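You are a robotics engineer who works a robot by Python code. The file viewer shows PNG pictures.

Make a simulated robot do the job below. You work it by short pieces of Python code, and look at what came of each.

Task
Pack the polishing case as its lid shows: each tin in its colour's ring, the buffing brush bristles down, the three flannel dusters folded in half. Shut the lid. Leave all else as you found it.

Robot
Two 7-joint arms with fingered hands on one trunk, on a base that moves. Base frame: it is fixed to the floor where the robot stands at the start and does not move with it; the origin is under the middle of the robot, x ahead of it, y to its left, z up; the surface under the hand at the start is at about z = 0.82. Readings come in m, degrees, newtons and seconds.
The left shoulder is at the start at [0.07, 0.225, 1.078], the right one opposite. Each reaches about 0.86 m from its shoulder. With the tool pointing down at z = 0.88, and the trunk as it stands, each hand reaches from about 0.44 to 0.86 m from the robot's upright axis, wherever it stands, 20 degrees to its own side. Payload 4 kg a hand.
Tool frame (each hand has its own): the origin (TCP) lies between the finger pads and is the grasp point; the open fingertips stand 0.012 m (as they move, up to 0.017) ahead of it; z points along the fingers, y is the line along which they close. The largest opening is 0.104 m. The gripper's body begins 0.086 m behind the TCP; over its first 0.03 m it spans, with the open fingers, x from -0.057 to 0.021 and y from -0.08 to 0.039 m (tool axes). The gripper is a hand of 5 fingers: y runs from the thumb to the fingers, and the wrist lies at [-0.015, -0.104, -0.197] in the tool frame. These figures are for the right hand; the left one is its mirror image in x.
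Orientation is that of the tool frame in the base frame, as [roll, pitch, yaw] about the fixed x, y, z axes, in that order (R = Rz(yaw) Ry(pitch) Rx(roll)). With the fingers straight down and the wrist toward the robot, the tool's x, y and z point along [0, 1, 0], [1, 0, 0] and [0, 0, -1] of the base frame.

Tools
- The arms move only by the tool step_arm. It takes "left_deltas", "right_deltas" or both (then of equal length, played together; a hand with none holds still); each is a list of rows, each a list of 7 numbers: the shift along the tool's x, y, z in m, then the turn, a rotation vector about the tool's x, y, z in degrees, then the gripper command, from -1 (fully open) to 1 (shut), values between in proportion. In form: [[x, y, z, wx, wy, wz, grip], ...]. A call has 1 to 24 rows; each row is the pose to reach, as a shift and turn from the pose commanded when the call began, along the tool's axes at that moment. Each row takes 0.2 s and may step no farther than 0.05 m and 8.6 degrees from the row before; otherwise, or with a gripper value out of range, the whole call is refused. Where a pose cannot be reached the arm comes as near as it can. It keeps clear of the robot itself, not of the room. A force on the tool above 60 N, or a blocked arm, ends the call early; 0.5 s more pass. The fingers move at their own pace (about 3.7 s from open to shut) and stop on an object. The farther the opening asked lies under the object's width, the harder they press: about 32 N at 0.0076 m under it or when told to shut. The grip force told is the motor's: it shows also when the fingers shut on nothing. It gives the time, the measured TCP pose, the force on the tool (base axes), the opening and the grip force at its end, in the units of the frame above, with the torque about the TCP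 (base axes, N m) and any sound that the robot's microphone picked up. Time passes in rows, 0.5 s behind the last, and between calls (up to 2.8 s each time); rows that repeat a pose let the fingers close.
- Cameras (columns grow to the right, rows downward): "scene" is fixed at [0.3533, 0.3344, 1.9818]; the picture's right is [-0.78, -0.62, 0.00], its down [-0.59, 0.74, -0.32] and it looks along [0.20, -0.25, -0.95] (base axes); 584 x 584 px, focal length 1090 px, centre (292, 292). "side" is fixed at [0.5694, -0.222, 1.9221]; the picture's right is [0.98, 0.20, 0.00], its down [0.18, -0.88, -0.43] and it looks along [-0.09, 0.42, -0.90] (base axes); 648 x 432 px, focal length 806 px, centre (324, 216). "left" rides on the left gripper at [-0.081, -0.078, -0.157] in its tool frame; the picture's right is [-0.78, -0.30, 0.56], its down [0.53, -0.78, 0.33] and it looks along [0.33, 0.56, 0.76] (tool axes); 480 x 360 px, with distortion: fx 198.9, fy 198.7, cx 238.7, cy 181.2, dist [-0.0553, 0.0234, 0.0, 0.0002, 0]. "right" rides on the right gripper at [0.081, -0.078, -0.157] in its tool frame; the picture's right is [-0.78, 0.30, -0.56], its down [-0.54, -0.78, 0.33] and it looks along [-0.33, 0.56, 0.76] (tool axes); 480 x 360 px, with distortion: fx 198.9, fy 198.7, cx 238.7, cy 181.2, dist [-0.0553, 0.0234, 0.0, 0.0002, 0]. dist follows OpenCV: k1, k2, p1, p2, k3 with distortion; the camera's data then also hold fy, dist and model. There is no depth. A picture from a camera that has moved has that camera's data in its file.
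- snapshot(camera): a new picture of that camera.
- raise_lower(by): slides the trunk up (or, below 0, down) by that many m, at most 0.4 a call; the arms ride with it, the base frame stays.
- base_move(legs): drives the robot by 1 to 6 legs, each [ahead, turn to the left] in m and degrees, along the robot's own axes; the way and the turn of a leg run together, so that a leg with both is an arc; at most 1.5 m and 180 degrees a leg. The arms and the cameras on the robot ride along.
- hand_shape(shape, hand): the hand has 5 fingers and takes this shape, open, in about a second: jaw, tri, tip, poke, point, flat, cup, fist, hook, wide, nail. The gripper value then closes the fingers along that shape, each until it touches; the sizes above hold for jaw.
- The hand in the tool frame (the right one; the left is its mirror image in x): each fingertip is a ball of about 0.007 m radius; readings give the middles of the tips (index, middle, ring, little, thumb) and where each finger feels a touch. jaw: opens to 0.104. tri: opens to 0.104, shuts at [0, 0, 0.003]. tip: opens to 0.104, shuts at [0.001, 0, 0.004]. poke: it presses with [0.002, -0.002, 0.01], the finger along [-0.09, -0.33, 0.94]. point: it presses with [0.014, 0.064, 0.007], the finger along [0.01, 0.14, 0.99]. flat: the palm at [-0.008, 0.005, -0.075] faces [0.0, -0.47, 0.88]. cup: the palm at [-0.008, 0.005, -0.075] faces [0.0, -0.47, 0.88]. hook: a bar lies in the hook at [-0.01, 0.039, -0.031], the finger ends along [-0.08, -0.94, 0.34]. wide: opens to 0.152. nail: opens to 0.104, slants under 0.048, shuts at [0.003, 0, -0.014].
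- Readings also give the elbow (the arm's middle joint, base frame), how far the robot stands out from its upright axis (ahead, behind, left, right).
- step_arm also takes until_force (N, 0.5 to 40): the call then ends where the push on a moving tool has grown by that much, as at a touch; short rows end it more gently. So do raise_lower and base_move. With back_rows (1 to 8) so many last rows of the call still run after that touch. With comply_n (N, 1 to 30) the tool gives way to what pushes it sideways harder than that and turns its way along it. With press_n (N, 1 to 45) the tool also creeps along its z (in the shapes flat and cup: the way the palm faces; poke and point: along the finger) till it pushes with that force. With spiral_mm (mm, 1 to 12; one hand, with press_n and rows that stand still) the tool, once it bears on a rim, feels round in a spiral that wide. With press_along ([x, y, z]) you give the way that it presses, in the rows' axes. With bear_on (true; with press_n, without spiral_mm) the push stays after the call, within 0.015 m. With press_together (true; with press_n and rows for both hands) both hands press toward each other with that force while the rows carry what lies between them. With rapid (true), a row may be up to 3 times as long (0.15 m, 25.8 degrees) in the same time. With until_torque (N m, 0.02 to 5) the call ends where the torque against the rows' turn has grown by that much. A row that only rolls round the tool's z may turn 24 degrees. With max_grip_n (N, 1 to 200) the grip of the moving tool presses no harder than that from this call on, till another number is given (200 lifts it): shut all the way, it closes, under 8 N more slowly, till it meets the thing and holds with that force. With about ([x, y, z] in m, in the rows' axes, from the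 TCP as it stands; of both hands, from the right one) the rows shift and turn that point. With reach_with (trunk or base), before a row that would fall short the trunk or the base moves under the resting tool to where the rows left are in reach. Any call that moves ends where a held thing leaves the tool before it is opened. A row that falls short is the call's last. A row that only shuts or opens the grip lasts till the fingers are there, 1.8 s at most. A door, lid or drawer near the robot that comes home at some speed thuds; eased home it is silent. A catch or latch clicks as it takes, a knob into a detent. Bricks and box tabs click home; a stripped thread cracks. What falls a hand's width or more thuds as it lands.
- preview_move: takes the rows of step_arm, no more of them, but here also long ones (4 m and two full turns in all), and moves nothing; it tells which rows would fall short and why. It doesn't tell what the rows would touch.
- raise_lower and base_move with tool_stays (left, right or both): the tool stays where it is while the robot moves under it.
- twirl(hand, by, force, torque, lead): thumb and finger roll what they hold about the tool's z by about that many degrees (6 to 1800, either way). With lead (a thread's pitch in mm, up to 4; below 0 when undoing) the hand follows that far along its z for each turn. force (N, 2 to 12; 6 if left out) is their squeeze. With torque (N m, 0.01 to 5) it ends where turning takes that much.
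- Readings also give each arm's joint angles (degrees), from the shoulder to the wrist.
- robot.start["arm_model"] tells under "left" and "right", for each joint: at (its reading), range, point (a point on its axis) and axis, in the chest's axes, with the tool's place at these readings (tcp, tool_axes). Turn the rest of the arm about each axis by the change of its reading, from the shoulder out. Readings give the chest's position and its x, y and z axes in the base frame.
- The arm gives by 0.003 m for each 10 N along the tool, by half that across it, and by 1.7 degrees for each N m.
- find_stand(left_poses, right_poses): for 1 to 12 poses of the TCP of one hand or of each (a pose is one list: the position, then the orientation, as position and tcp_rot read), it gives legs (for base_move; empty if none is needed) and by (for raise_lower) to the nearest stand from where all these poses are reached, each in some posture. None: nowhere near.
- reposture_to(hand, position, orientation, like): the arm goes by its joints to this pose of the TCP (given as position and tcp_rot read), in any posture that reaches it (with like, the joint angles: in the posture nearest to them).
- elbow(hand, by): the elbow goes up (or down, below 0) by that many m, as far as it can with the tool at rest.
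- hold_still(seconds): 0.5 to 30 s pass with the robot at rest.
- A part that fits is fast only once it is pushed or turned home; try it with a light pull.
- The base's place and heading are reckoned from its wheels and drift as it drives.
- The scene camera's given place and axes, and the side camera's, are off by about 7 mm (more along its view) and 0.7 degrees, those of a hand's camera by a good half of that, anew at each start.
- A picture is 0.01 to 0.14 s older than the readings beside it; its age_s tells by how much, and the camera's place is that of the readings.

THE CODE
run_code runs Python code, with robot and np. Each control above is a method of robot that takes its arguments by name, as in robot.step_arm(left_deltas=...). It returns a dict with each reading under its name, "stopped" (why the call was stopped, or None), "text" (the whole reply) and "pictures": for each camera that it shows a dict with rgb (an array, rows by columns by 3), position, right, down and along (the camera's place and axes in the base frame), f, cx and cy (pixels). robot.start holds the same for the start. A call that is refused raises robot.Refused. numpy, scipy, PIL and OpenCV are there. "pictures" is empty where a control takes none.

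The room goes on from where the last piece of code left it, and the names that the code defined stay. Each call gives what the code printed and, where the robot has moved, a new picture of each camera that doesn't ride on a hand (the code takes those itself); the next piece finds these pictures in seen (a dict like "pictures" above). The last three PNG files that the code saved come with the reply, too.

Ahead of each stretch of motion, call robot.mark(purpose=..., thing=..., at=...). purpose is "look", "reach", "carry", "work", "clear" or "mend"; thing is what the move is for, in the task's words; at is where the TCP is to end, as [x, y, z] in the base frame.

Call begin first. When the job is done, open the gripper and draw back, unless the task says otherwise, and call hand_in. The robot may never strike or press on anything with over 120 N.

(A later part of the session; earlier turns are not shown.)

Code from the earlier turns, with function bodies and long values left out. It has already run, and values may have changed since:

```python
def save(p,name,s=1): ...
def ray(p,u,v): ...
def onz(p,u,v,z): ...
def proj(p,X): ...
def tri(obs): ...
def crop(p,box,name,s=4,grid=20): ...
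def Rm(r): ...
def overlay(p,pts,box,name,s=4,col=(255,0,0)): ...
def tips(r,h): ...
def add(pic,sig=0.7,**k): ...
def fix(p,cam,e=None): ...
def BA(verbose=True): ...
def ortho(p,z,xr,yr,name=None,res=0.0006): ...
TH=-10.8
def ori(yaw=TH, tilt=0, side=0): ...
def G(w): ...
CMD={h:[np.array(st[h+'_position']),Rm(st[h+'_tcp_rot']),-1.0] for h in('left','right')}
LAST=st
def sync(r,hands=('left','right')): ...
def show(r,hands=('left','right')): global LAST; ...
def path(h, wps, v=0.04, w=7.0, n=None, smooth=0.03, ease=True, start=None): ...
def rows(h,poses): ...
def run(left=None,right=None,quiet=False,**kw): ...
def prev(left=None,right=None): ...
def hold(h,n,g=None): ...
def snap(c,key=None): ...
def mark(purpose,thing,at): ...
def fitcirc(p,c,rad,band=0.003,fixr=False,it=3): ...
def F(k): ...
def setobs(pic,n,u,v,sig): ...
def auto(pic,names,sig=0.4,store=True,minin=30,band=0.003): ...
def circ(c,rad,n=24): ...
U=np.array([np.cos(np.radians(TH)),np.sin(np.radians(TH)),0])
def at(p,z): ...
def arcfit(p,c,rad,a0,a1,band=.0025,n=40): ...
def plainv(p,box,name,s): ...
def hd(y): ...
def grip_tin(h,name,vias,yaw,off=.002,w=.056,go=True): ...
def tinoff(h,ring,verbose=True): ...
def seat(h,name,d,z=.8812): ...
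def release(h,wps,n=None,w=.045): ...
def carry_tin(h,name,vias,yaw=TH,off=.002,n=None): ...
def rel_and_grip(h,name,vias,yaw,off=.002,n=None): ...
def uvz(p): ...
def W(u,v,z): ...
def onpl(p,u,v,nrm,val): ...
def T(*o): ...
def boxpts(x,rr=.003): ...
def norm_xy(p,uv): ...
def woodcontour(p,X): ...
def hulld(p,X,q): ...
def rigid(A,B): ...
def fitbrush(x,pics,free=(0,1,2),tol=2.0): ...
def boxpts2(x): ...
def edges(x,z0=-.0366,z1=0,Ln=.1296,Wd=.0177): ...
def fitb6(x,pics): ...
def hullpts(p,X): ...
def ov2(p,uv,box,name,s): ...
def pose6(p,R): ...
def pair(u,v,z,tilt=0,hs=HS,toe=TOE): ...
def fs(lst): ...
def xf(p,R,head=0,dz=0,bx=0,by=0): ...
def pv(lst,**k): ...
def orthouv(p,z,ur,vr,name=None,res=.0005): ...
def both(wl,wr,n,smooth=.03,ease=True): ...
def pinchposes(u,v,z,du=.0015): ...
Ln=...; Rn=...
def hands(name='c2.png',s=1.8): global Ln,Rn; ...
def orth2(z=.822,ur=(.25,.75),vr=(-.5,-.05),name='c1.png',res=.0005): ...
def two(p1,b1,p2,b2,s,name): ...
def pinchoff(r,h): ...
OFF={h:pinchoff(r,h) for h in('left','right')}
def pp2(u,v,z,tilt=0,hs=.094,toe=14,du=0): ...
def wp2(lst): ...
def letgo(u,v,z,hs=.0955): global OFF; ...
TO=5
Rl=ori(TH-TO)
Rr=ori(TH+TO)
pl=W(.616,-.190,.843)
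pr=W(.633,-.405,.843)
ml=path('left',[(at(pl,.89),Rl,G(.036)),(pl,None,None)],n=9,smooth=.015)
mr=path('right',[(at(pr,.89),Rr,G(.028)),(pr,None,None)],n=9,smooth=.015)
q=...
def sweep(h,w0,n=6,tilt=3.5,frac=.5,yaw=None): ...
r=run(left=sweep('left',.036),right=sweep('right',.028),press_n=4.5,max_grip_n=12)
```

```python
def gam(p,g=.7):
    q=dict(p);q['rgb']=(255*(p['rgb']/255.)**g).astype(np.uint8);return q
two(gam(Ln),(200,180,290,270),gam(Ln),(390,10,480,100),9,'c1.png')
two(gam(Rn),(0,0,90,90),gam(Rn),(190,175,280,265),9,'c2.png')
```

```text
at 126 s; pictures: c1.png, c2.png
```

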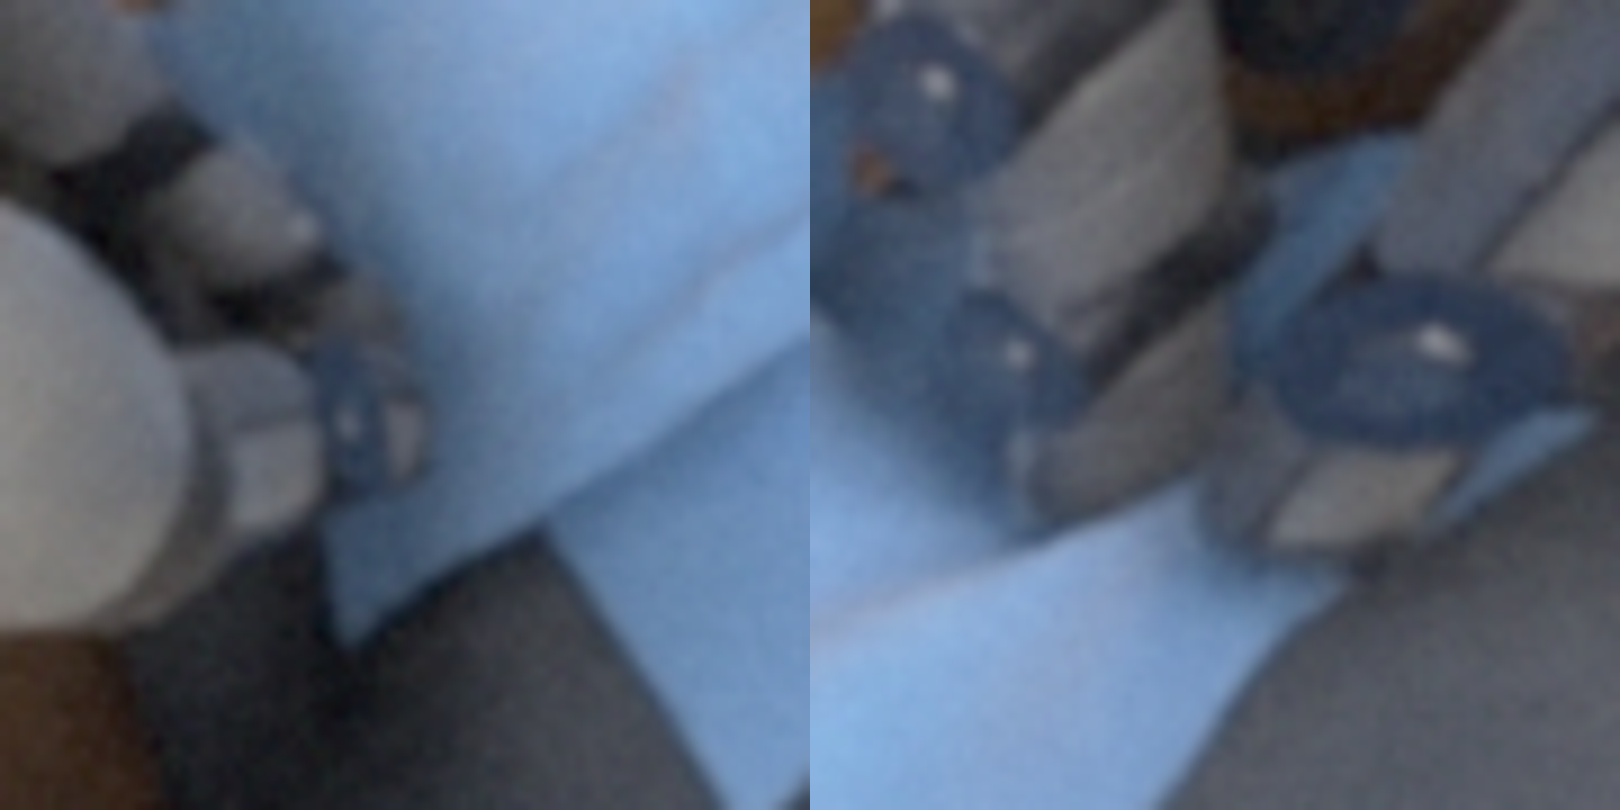

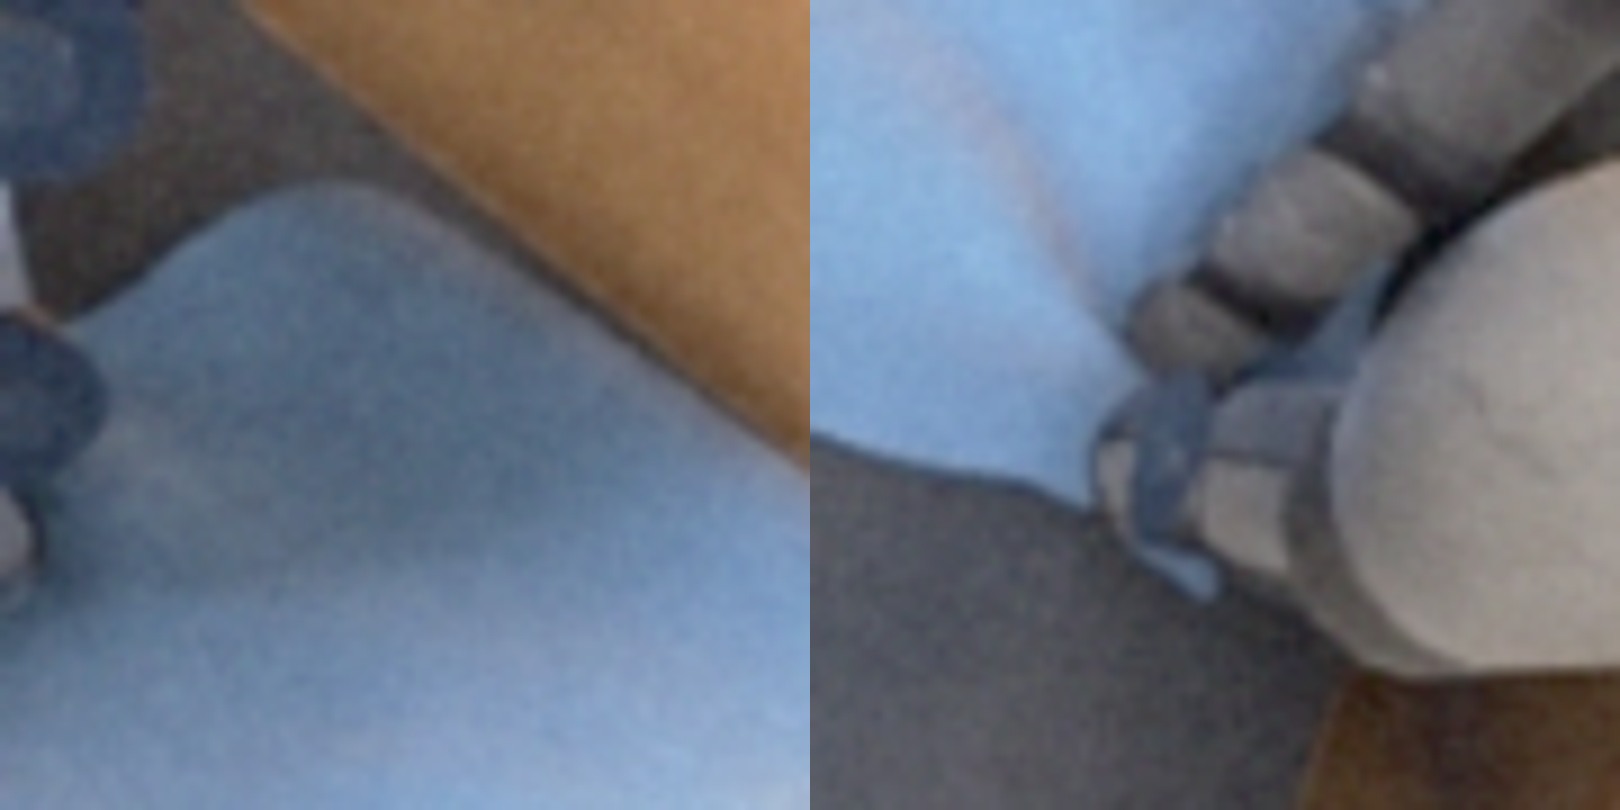

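```python
c,R,_=CMD['left'];yw=TH-TO;w1=.039
mark('mend','blue duster',c)
pp=[(c-hd(yw)*w1*i/7*.5,R,G(w1*i/7)) for i in range(1,8)]
r=run(left=pp,press_n=5);print(r['left_fingertips'])
r=run(left=sweep('left',w1,n=7,tilt=0,yaw=yw),press_n=8,max_grip_n=12)
print(r['left_fingertips']);hands();orth2(z=.83,ur=(.5,.75))
two(gam(Ln),(200,180,290,270),gam(Rn),(0,0,90,90),9,'c3.png')
```

```text
t 128.3 stopped None
left [0.5676, -0.3035, 0.8403] [176.7, -0.2, 74.0] F [-0.3, -0.2, 6.2] w 0.0427 gf 11.8 q [83.7, -13.2, -89.8, 57.7, 45.6, -74.0, 73.2] elb [0.404, 0.047, 1.043]
[[-0.0004, 0.0237, 0.0025], [0.0084, -0.0043, -0.0468], [0.0249, -0.0076, -0.0561], [0.0357, -0.0078, -0.0619], [-0.002, -0.0311, 0.0014]]
t 131.2 stopped None
left [0.5859, -0.3082, 0.8378] [180.0, 0.0, 74.1] F [-1.3, 0.3, 8.0] w 0.0113 gf 12.2 q [83.4, -16.7, -87.3, 46.7, 49.1, -71.3, 65.3] elb [0.393, 0.029, 1.043]
[[-0.0015, 0.0034, 0.0004], [0.0094, -0.0022, -0.0587], [0.0251, -0.0037, -0.0655], [0.0374, -0.0057, -0.0697], [-0.0008, -0.0068, -0.0003]]
at 131 s; pictures: scene, side, c2.png, c1.png, c3.png
```

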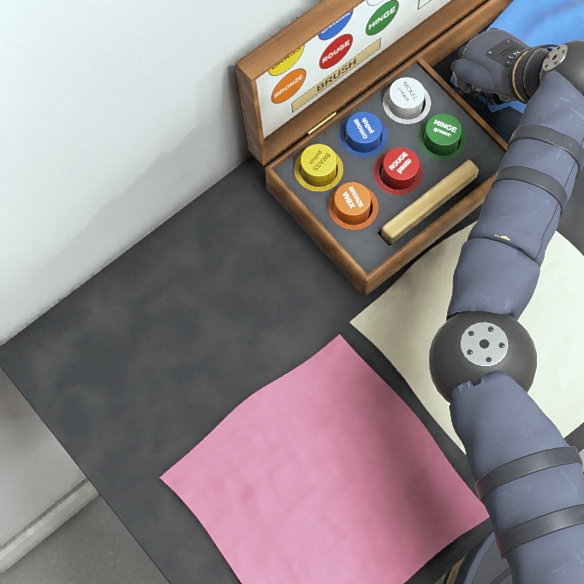

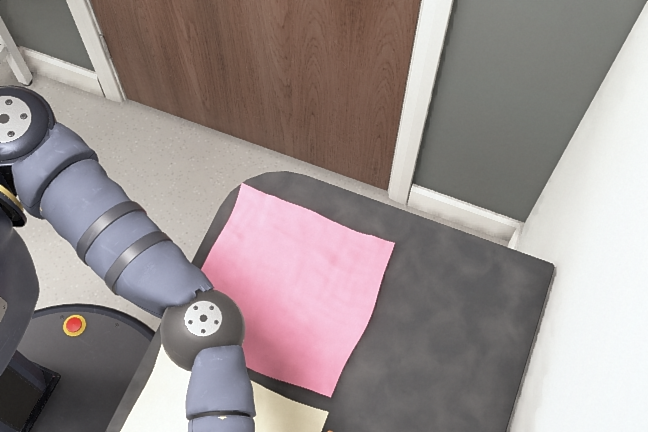

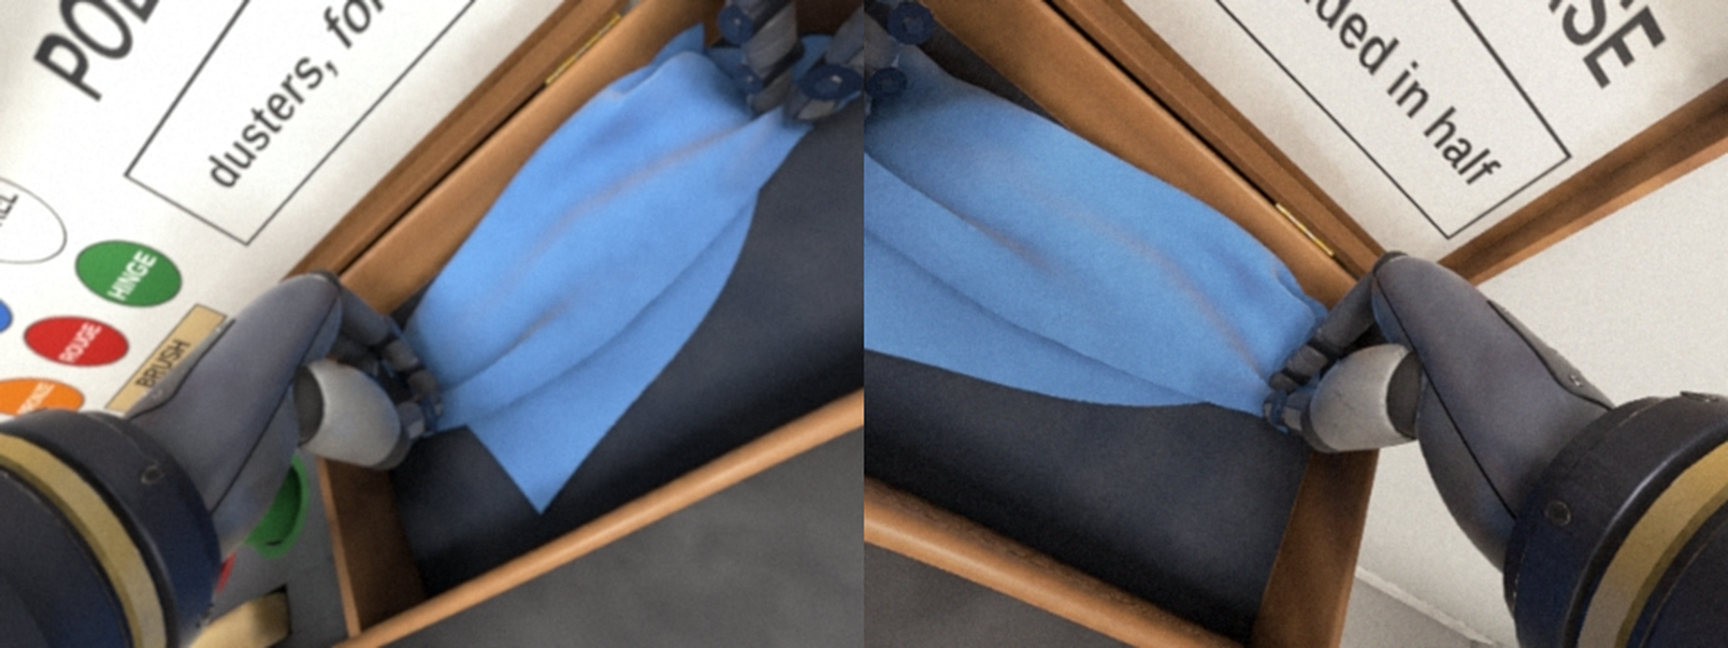

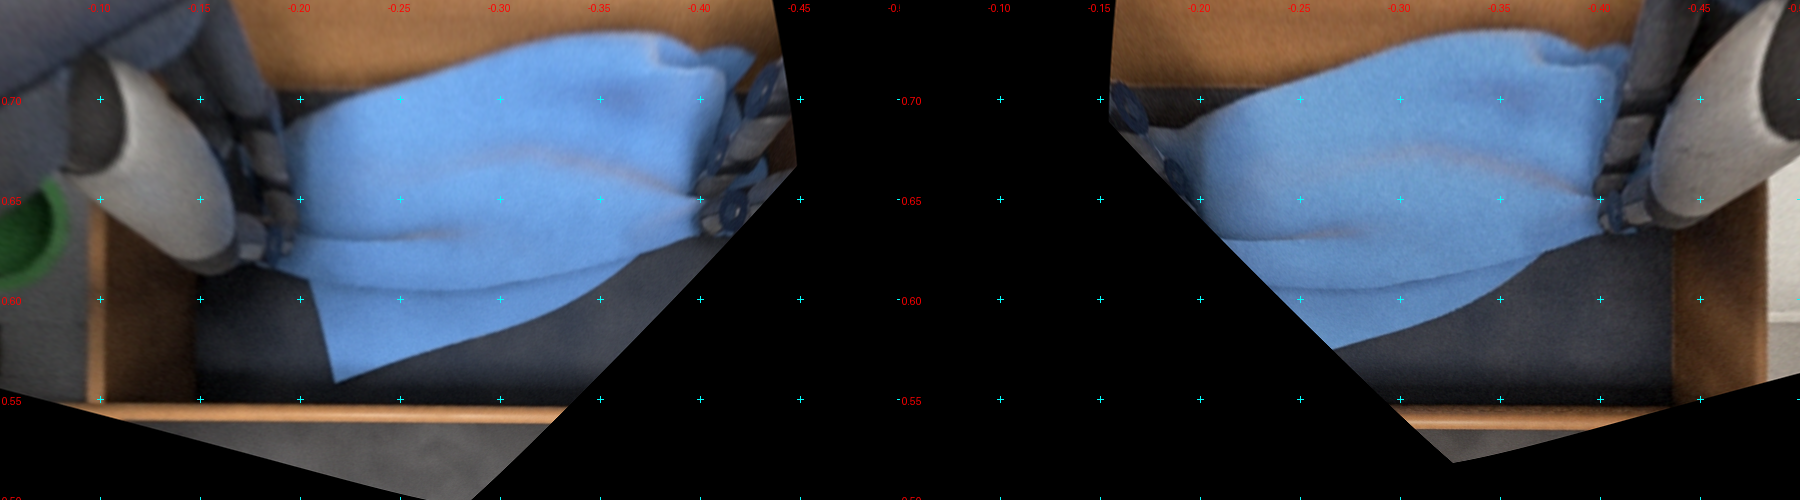

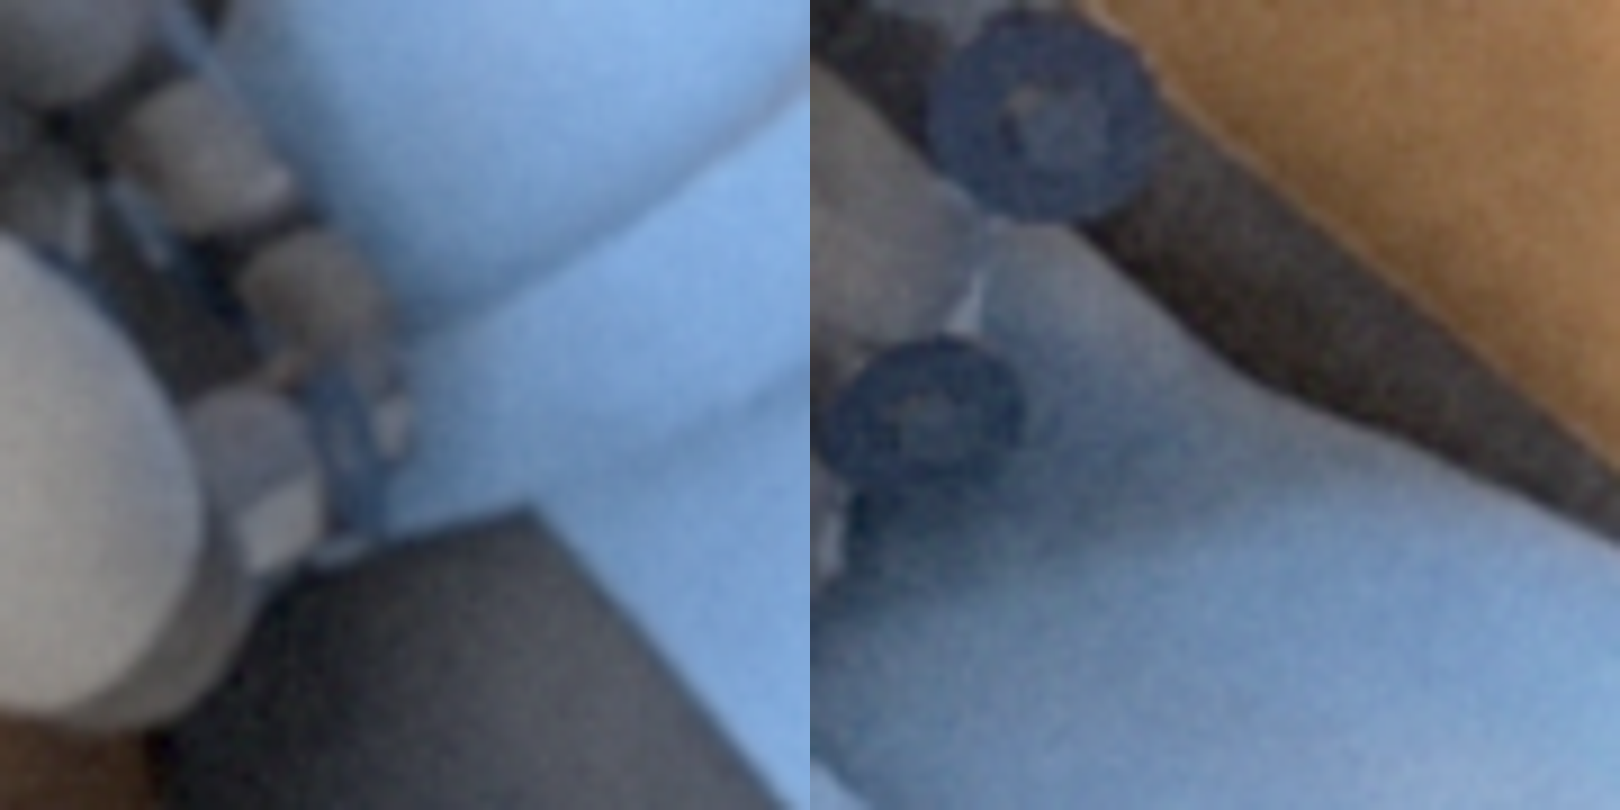

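```python
OFF={h:pinchoff(r,h) for h in('left','right')};print(OFF)
for h in OFF: print(h,uvz(CMD[h][0]+CMD[h][1]@OFF[h]))
mark('mend','blue duster',W(.63,-.19,.92))
r=run(**both(*wp2([(.632,-.297,.92,3,.1065,5,-.003)]),9));print(r['left_fingertips'],r['right_fingertips']);hands();orth2(z=.83,ur=(.5,.75))
```

```text
{'left': array([-0.0011, -0.0017,  0.0001]), 'right': array([ 0.0006, -0.0017,  0.0043])}
left [ 0.6315 -0.1939  0.8377]
right [ 0.6464 -0.4021  0.838 ]
off target {'left': array([ 0.0024, -0.0021, -0.0528]), 'right': array([ 0.0075, -0.0002, -0.0527])}
t 132.4 stopped stopped in row 4 (left hand): the held thing left the tool; the commanded pose is now the measured one
left [0.5865, -0.3064, 0.8673] [179.0, 0.1, 74.1] F [1.2, 0.2, -0.3] w 0.0024 gf 0.1 q [85.8, -15.3, -85.5, 50.0, 49.2, -74.0, 65.7] elb [0.399, 0.036, 1.0559]
right [0.557, -0.5163, 0.8717] [176.3, -0.2, 84.2] F [-0.7, 1.9, -0.5] w 0.0 gf 11.6 q [81.4, 61.9, -80.2, 82.9, -105.8, 52.4, -161.8] elb [0.13, -0.5461, 1.055]
[[-0.0018, 0.0068, 0.0041], [0.0088, -0.0045, -0.0496], [0.024, -0.0065, -0.0571], [0.0361, -0.0086, -0.0639], [0.0001, -0.007, 0.0021]] [[0.0012, 0.0056, 0.0045], [-0.0092, -0.0015, -0.0592], [-0.025, -0.0043, -0.0658], [-0.0371, -0.0054, -0.0711], [0.0001, -0.009, 0.0041]]
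at 133 s; pictures: scene, side, c2.png, c1.png
```

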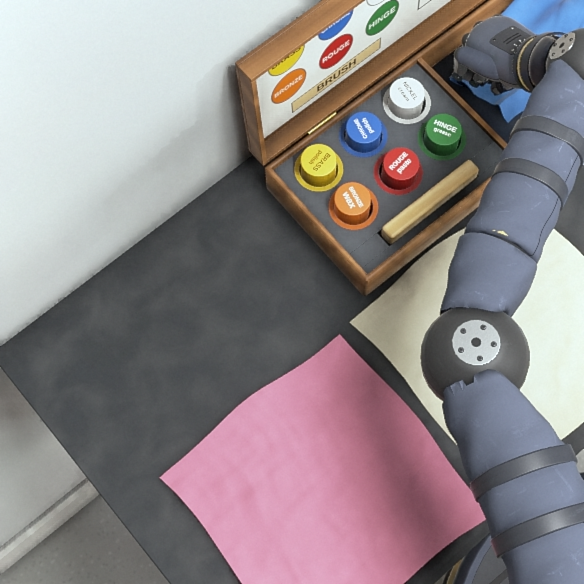

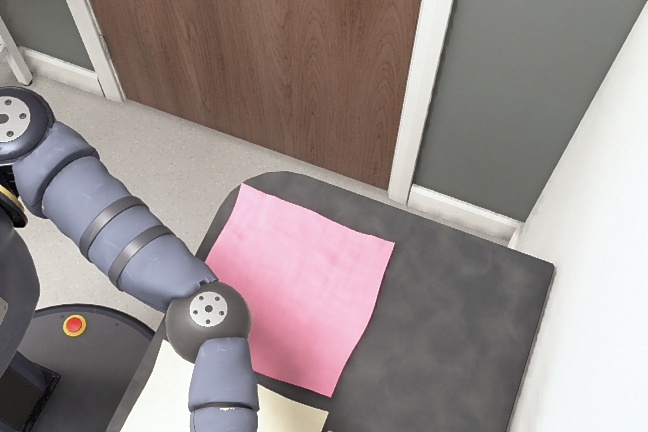

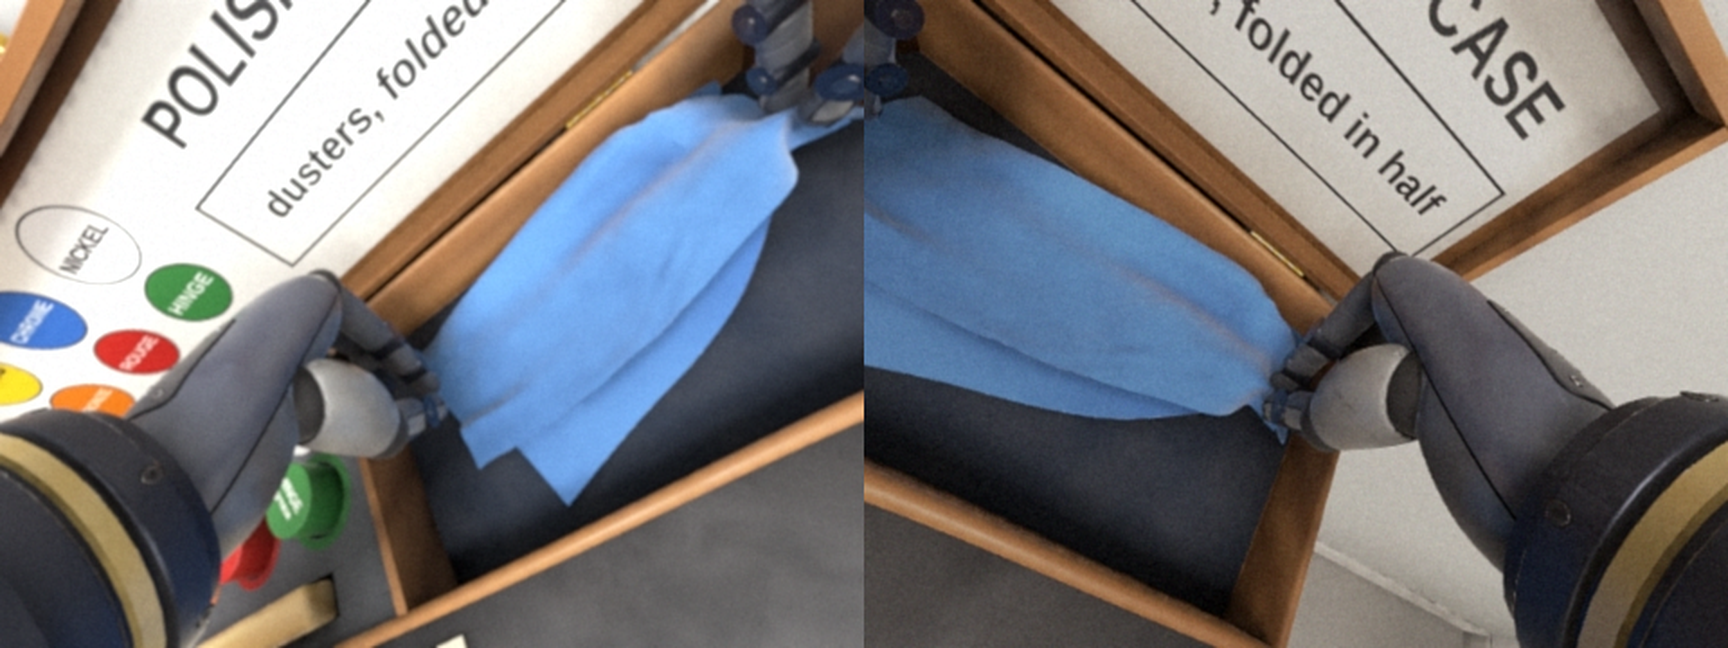

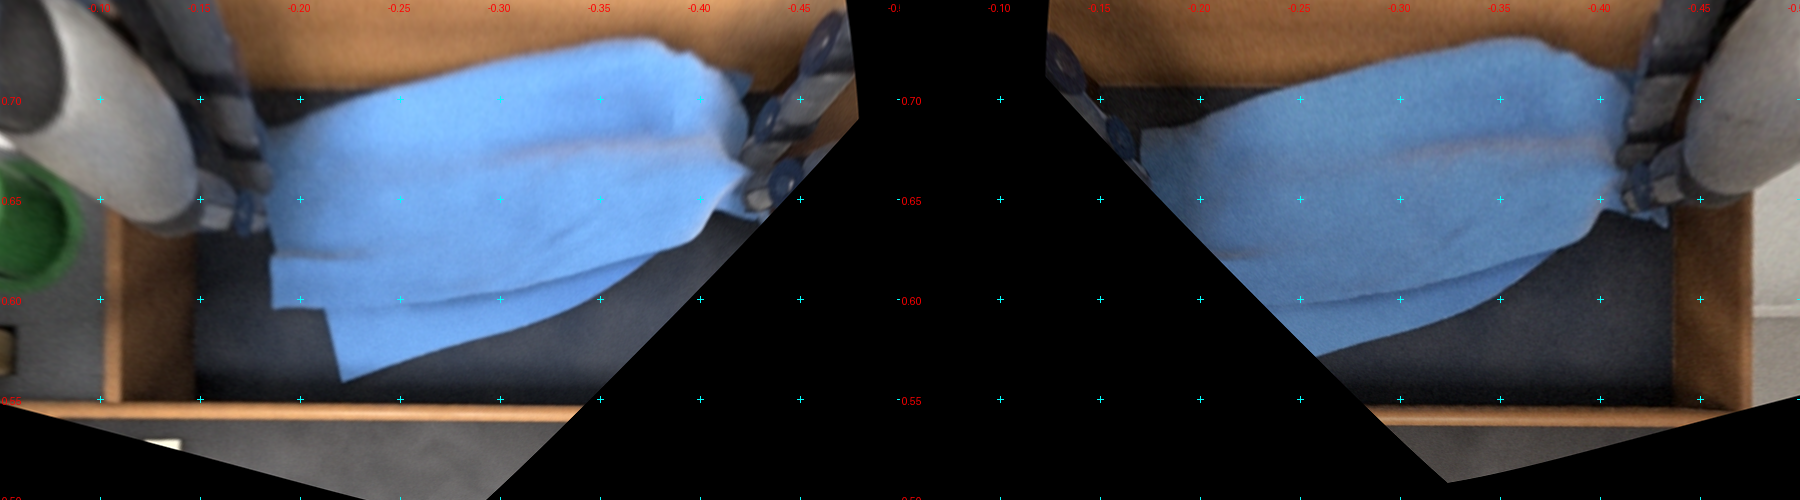

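```python
CMD['left'][2]=.98
pl=W(.629,-.198,.8425);w1=.038
mark('mend','blue duster',pl)
r=run(left=path('left',[(at(pl,.86),ori(TH-TO),G(w1)),(pl,None,None)],n=8,smooth=.006))
pp=sweep('left',w1,n=7,tilt=0,yaw=TH-TO);pp[-1]=(pp[-1][0],pp[-1][1],1.0)
r=run(left=pp,press_n=7,max_grip_n=12)
print(r['left_fingertips']);hands();orth2(z=.83,ur=(.5,.75))
two(gam(Ln),(200,180,290,270),gam(Rn),(0,0,90,90),9,'c3.png')
```

```text
t 134.5 stopped None
left [0.5803, -0.3127, 0.8427] [179.9, 0.1, 74.1] F [1.3, -0.8, 0.8] w 0.0377 gf 0.1 q [83.4, -17.0, -86.2, 47.6, 48.2, -72.7, 65.9] elb [0.392, 0.028, 1.043]
off target {'left': array([-0.001 , -0.0008, -0.0044])}
t 137.4 stopped None
left [0.598, -0.3183, 0.8381] [179.8, 0.1, 74.1] F [-2.5, 0.8, 7.6] w 0.0118 gf 12.2 q [83.0, -20.6, -85.4, 38.2, 48.5, -68.9, 61.1] elb [0.381, 0.011, 1.042]
[[-0.0027, 0.006, 0.0011], [0.0078, -0.0033, -0.0577], [0.0251, -0.0044, -0.0658], [0.0368, -0.005, -0.0698], [-0.0014, -0.0105, 0.0021]]
at 137 s; pictures: scene, side, c2.png, c1.png, c3.png
```

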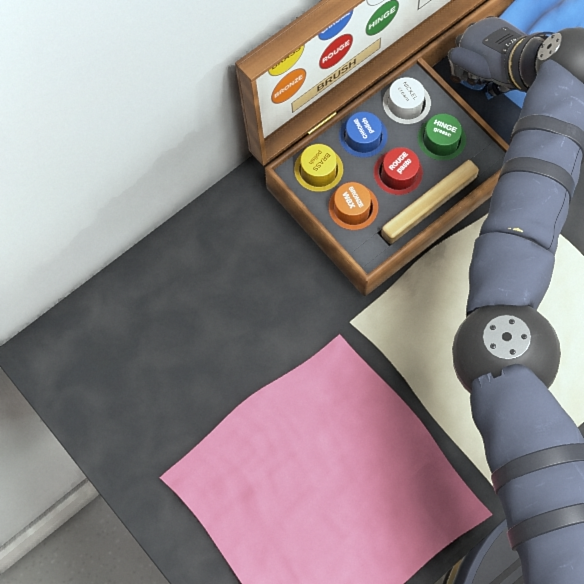

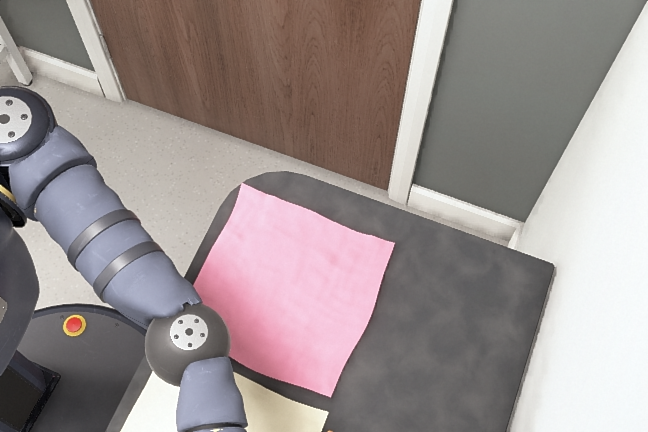

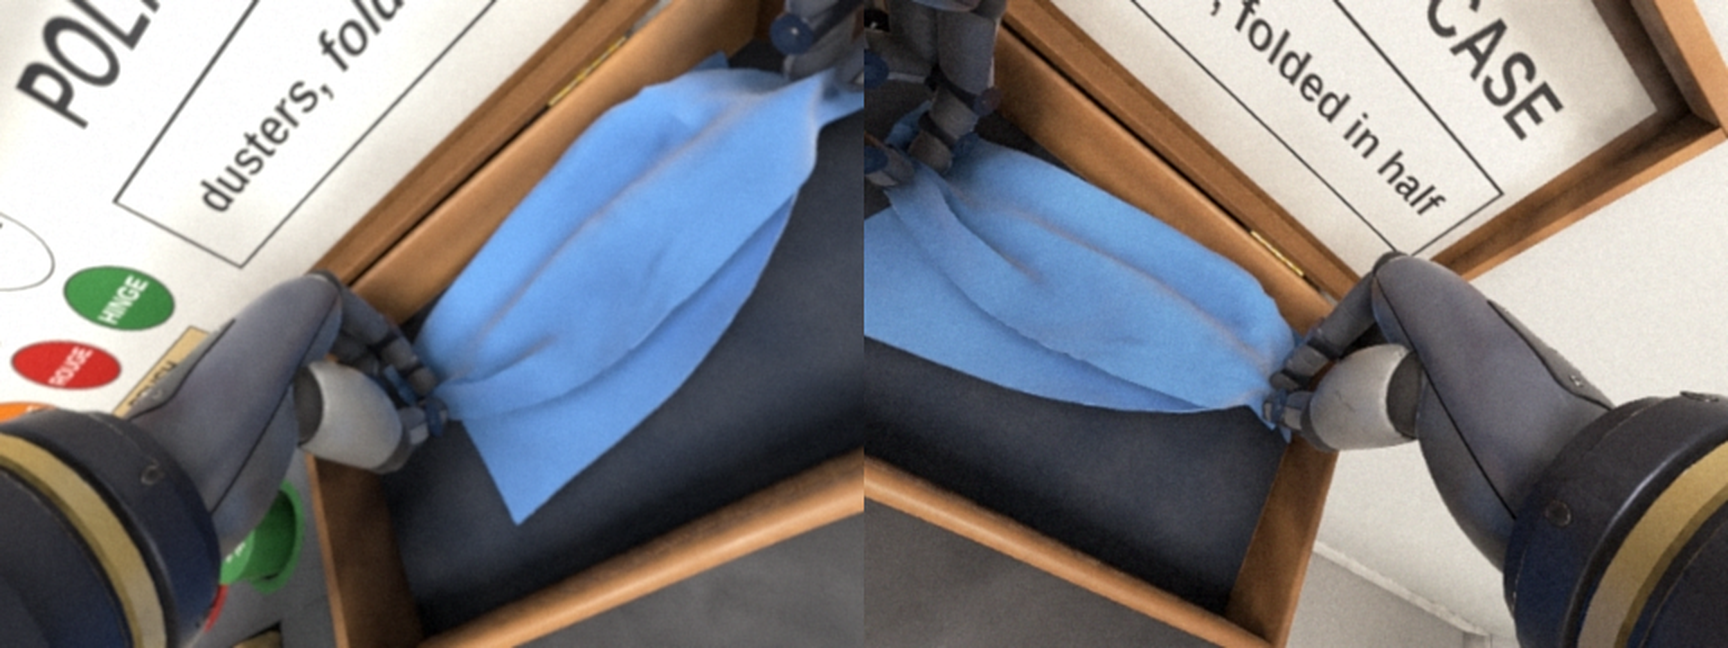

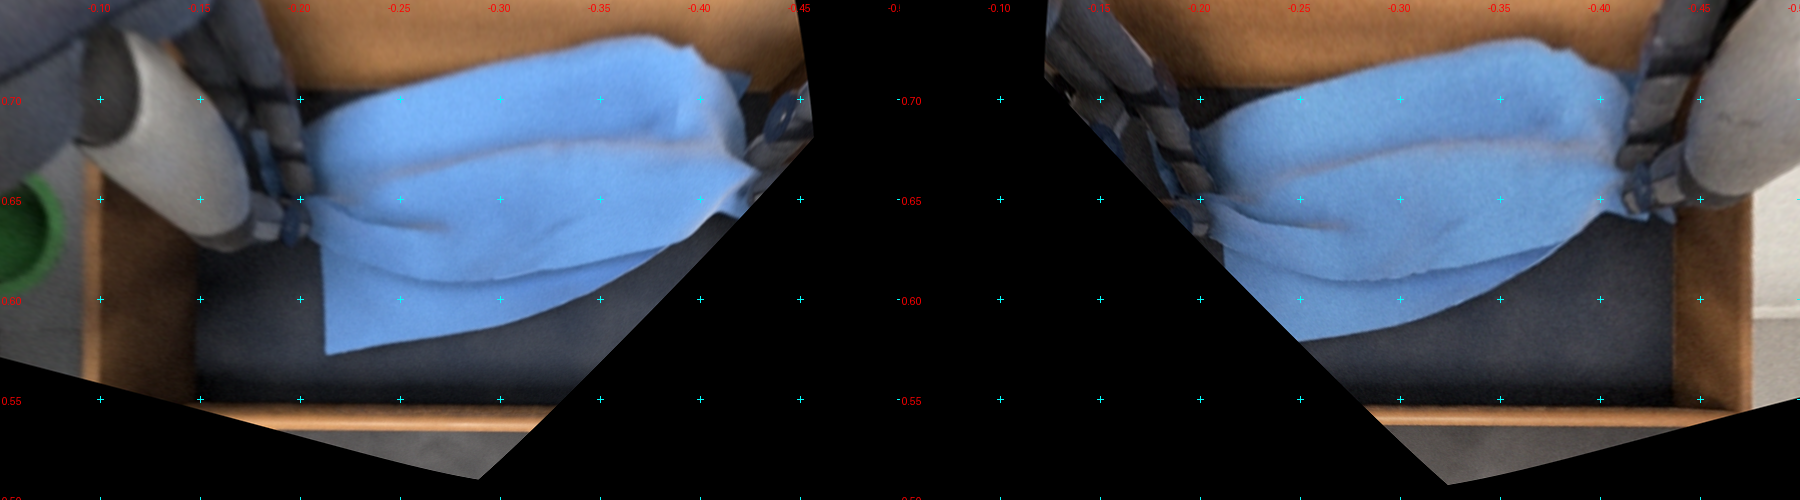

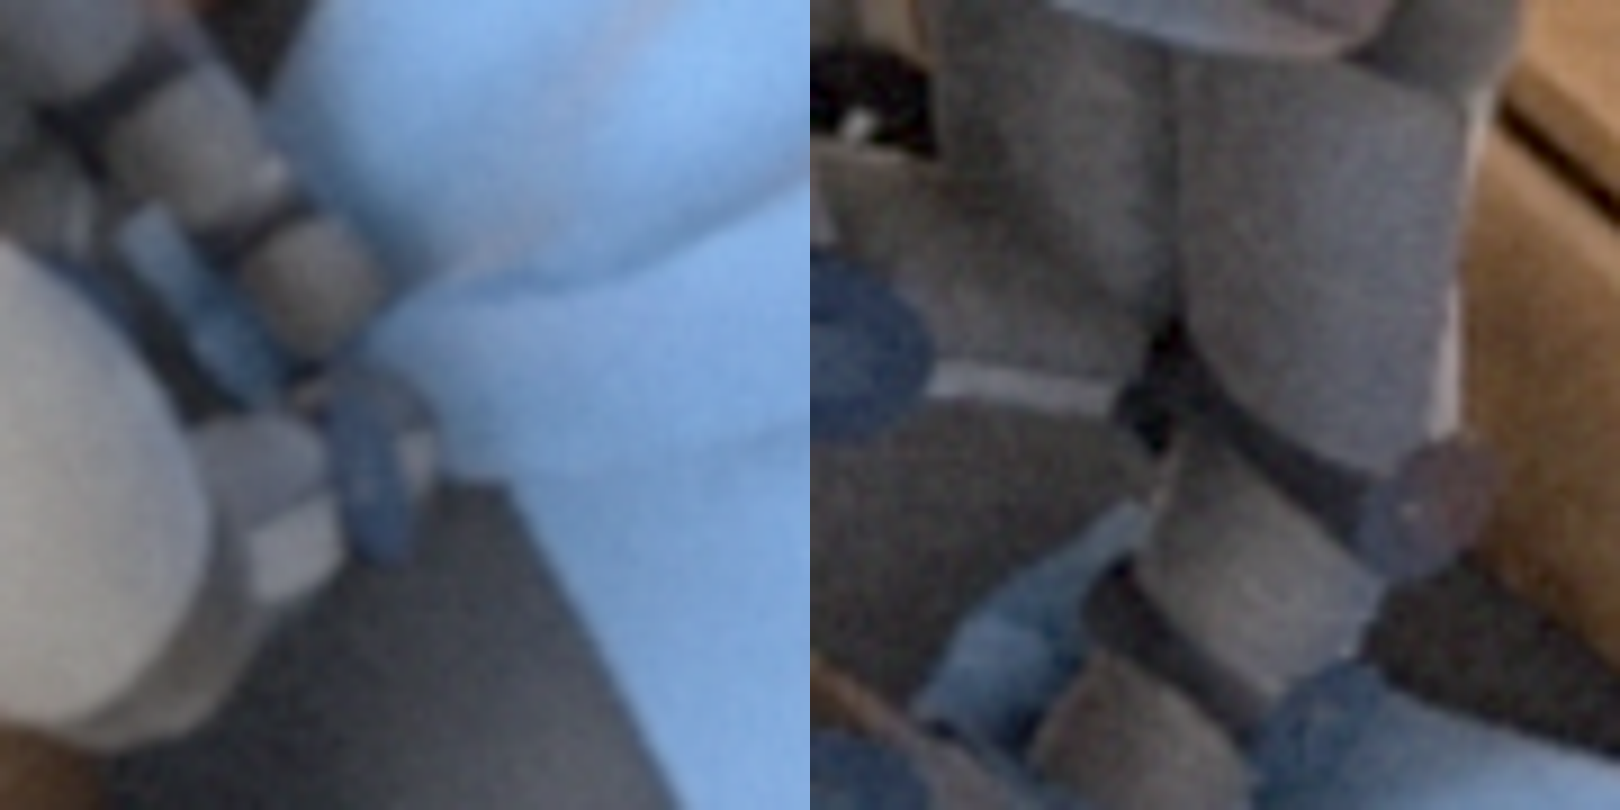

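```python
OFF={h:pinchoff(LAST,h) for h in('left','right')}
for h in OFF: print(h,uvz(CMD[h][0]+CMD[h][1]@OFF[h]))
mark('mend','blue duster',W(.63,-.2,.92))
r=run(**both(*wp2([(.63,-.30,.915,6,.102,7)]),9));print(r['left_fingertips'],r['right_fingertips']);hands();orth2(z=.83,ur=(.5,.75))
```

```text
left [ 0.6446 -0.2025  0.8365]
right [ 0.6424 -0.4022  0.8673]
t 139.7 stopped None
left [0.5861, -0.3111, 0.9137] [174.5, 0.0, 72.4] F [1.3, 0.2, 0.1] w 0.0091 gf 12.2 q [88.6, -14.1, -82.6, 54.7, 46.1, -76.4, 65.8] elb [0.403, 0.042, 1.072]
right [0.5447, -0.5134, 0.9194] [173.9, -0.1, 86.4] F [-1.5, -0.1, 0.5] w 0.0 gf 11.7 q [84.5, 65.2, -77.6, 87.4, -103.6, 55.4, -163.9] elb [0.113, -0.552, 1.067]
[[-0.0015, 0.0062, 0.0025], [0.0078, -0.0033, -0.0577], [0.0251, -0.0044, -0.0658], [0.0368, -0.005, -0.0698], [-0.001, -0.0091, 0.0018]] [[0.0012, 0.0056, 0.0045], [-0.0092, -0.0015, -0.0592], [-0.025, -0.0043, -0.0658], [-0.0371, -0.0054, -0.0711], [0.0001, -0.009, 0.0041]]
at 140 s; pictures: scene, side, c2.png, c1.png
```

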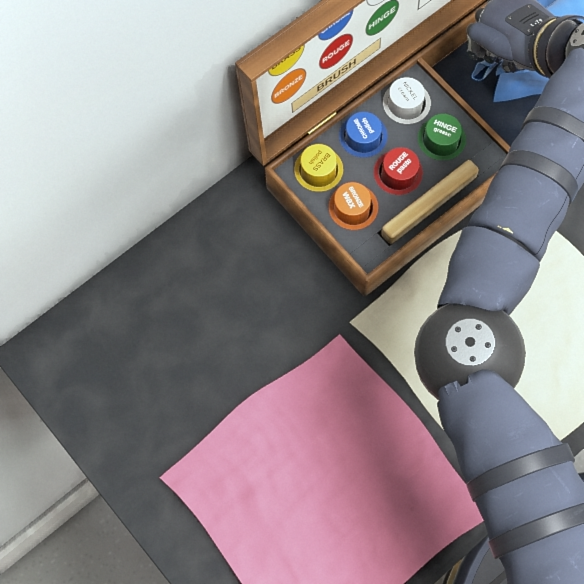

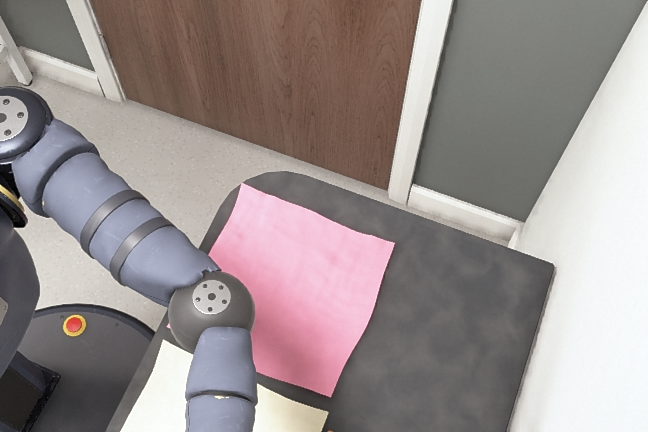

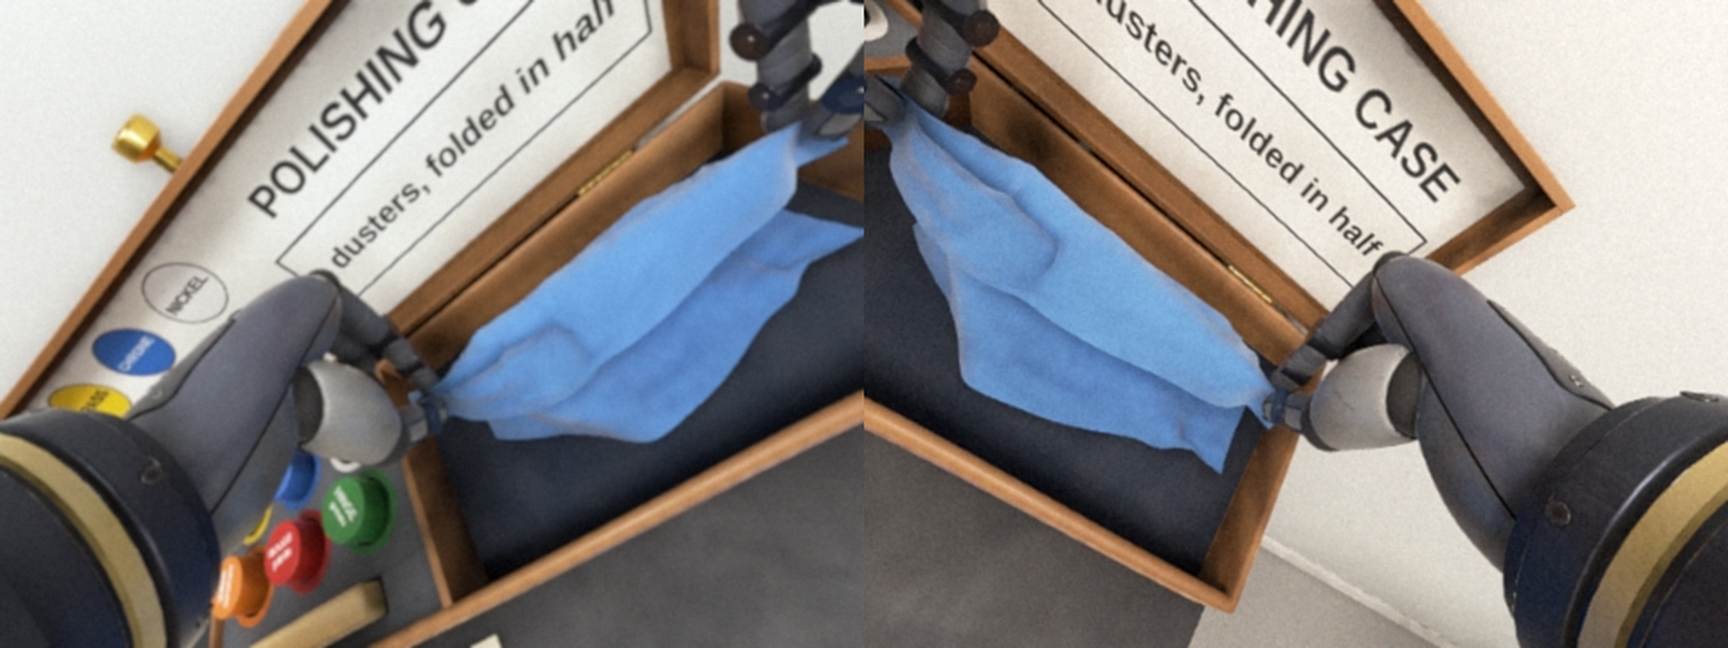

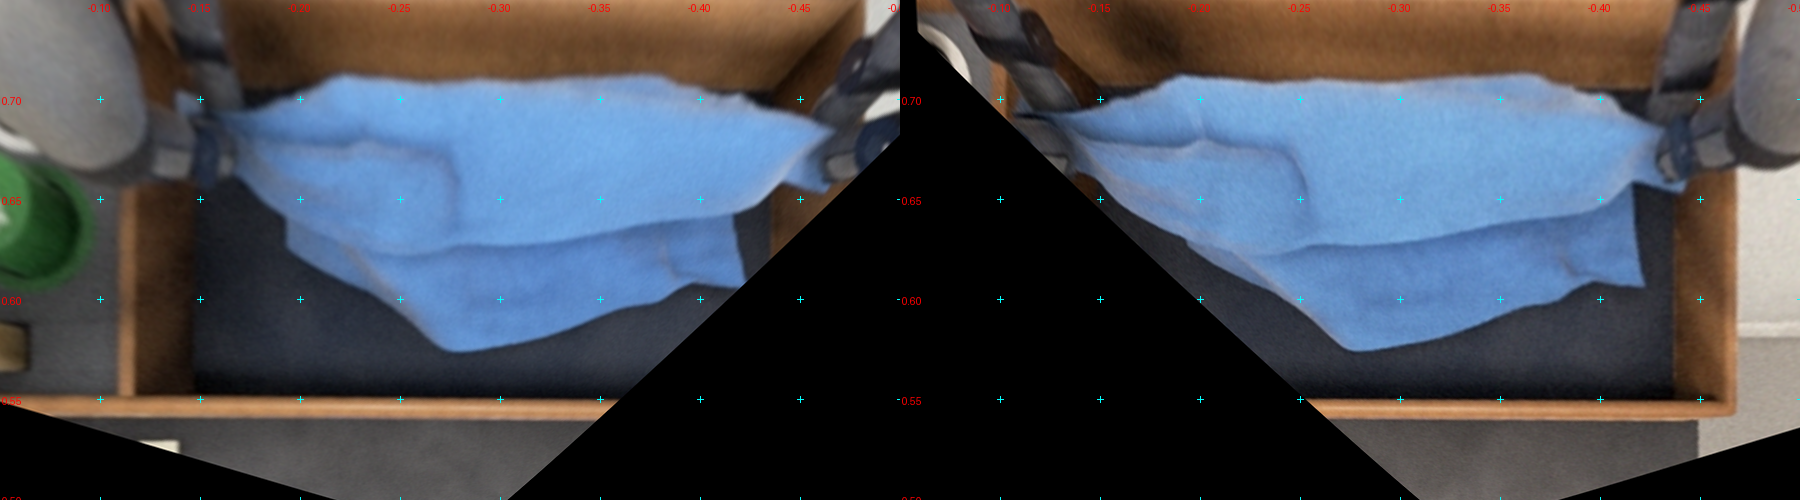

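```python
Sn=snap('scene')
crop(gam(Sn),(440,10,560,130),'c1.png',8,grid=0)
two(gam(Ln),(200,170,370,270),gam(Rn),(0,20,130,230),6,'c2.png')
```

```text
at 140 s; pictures: c1.png, c2.png
```

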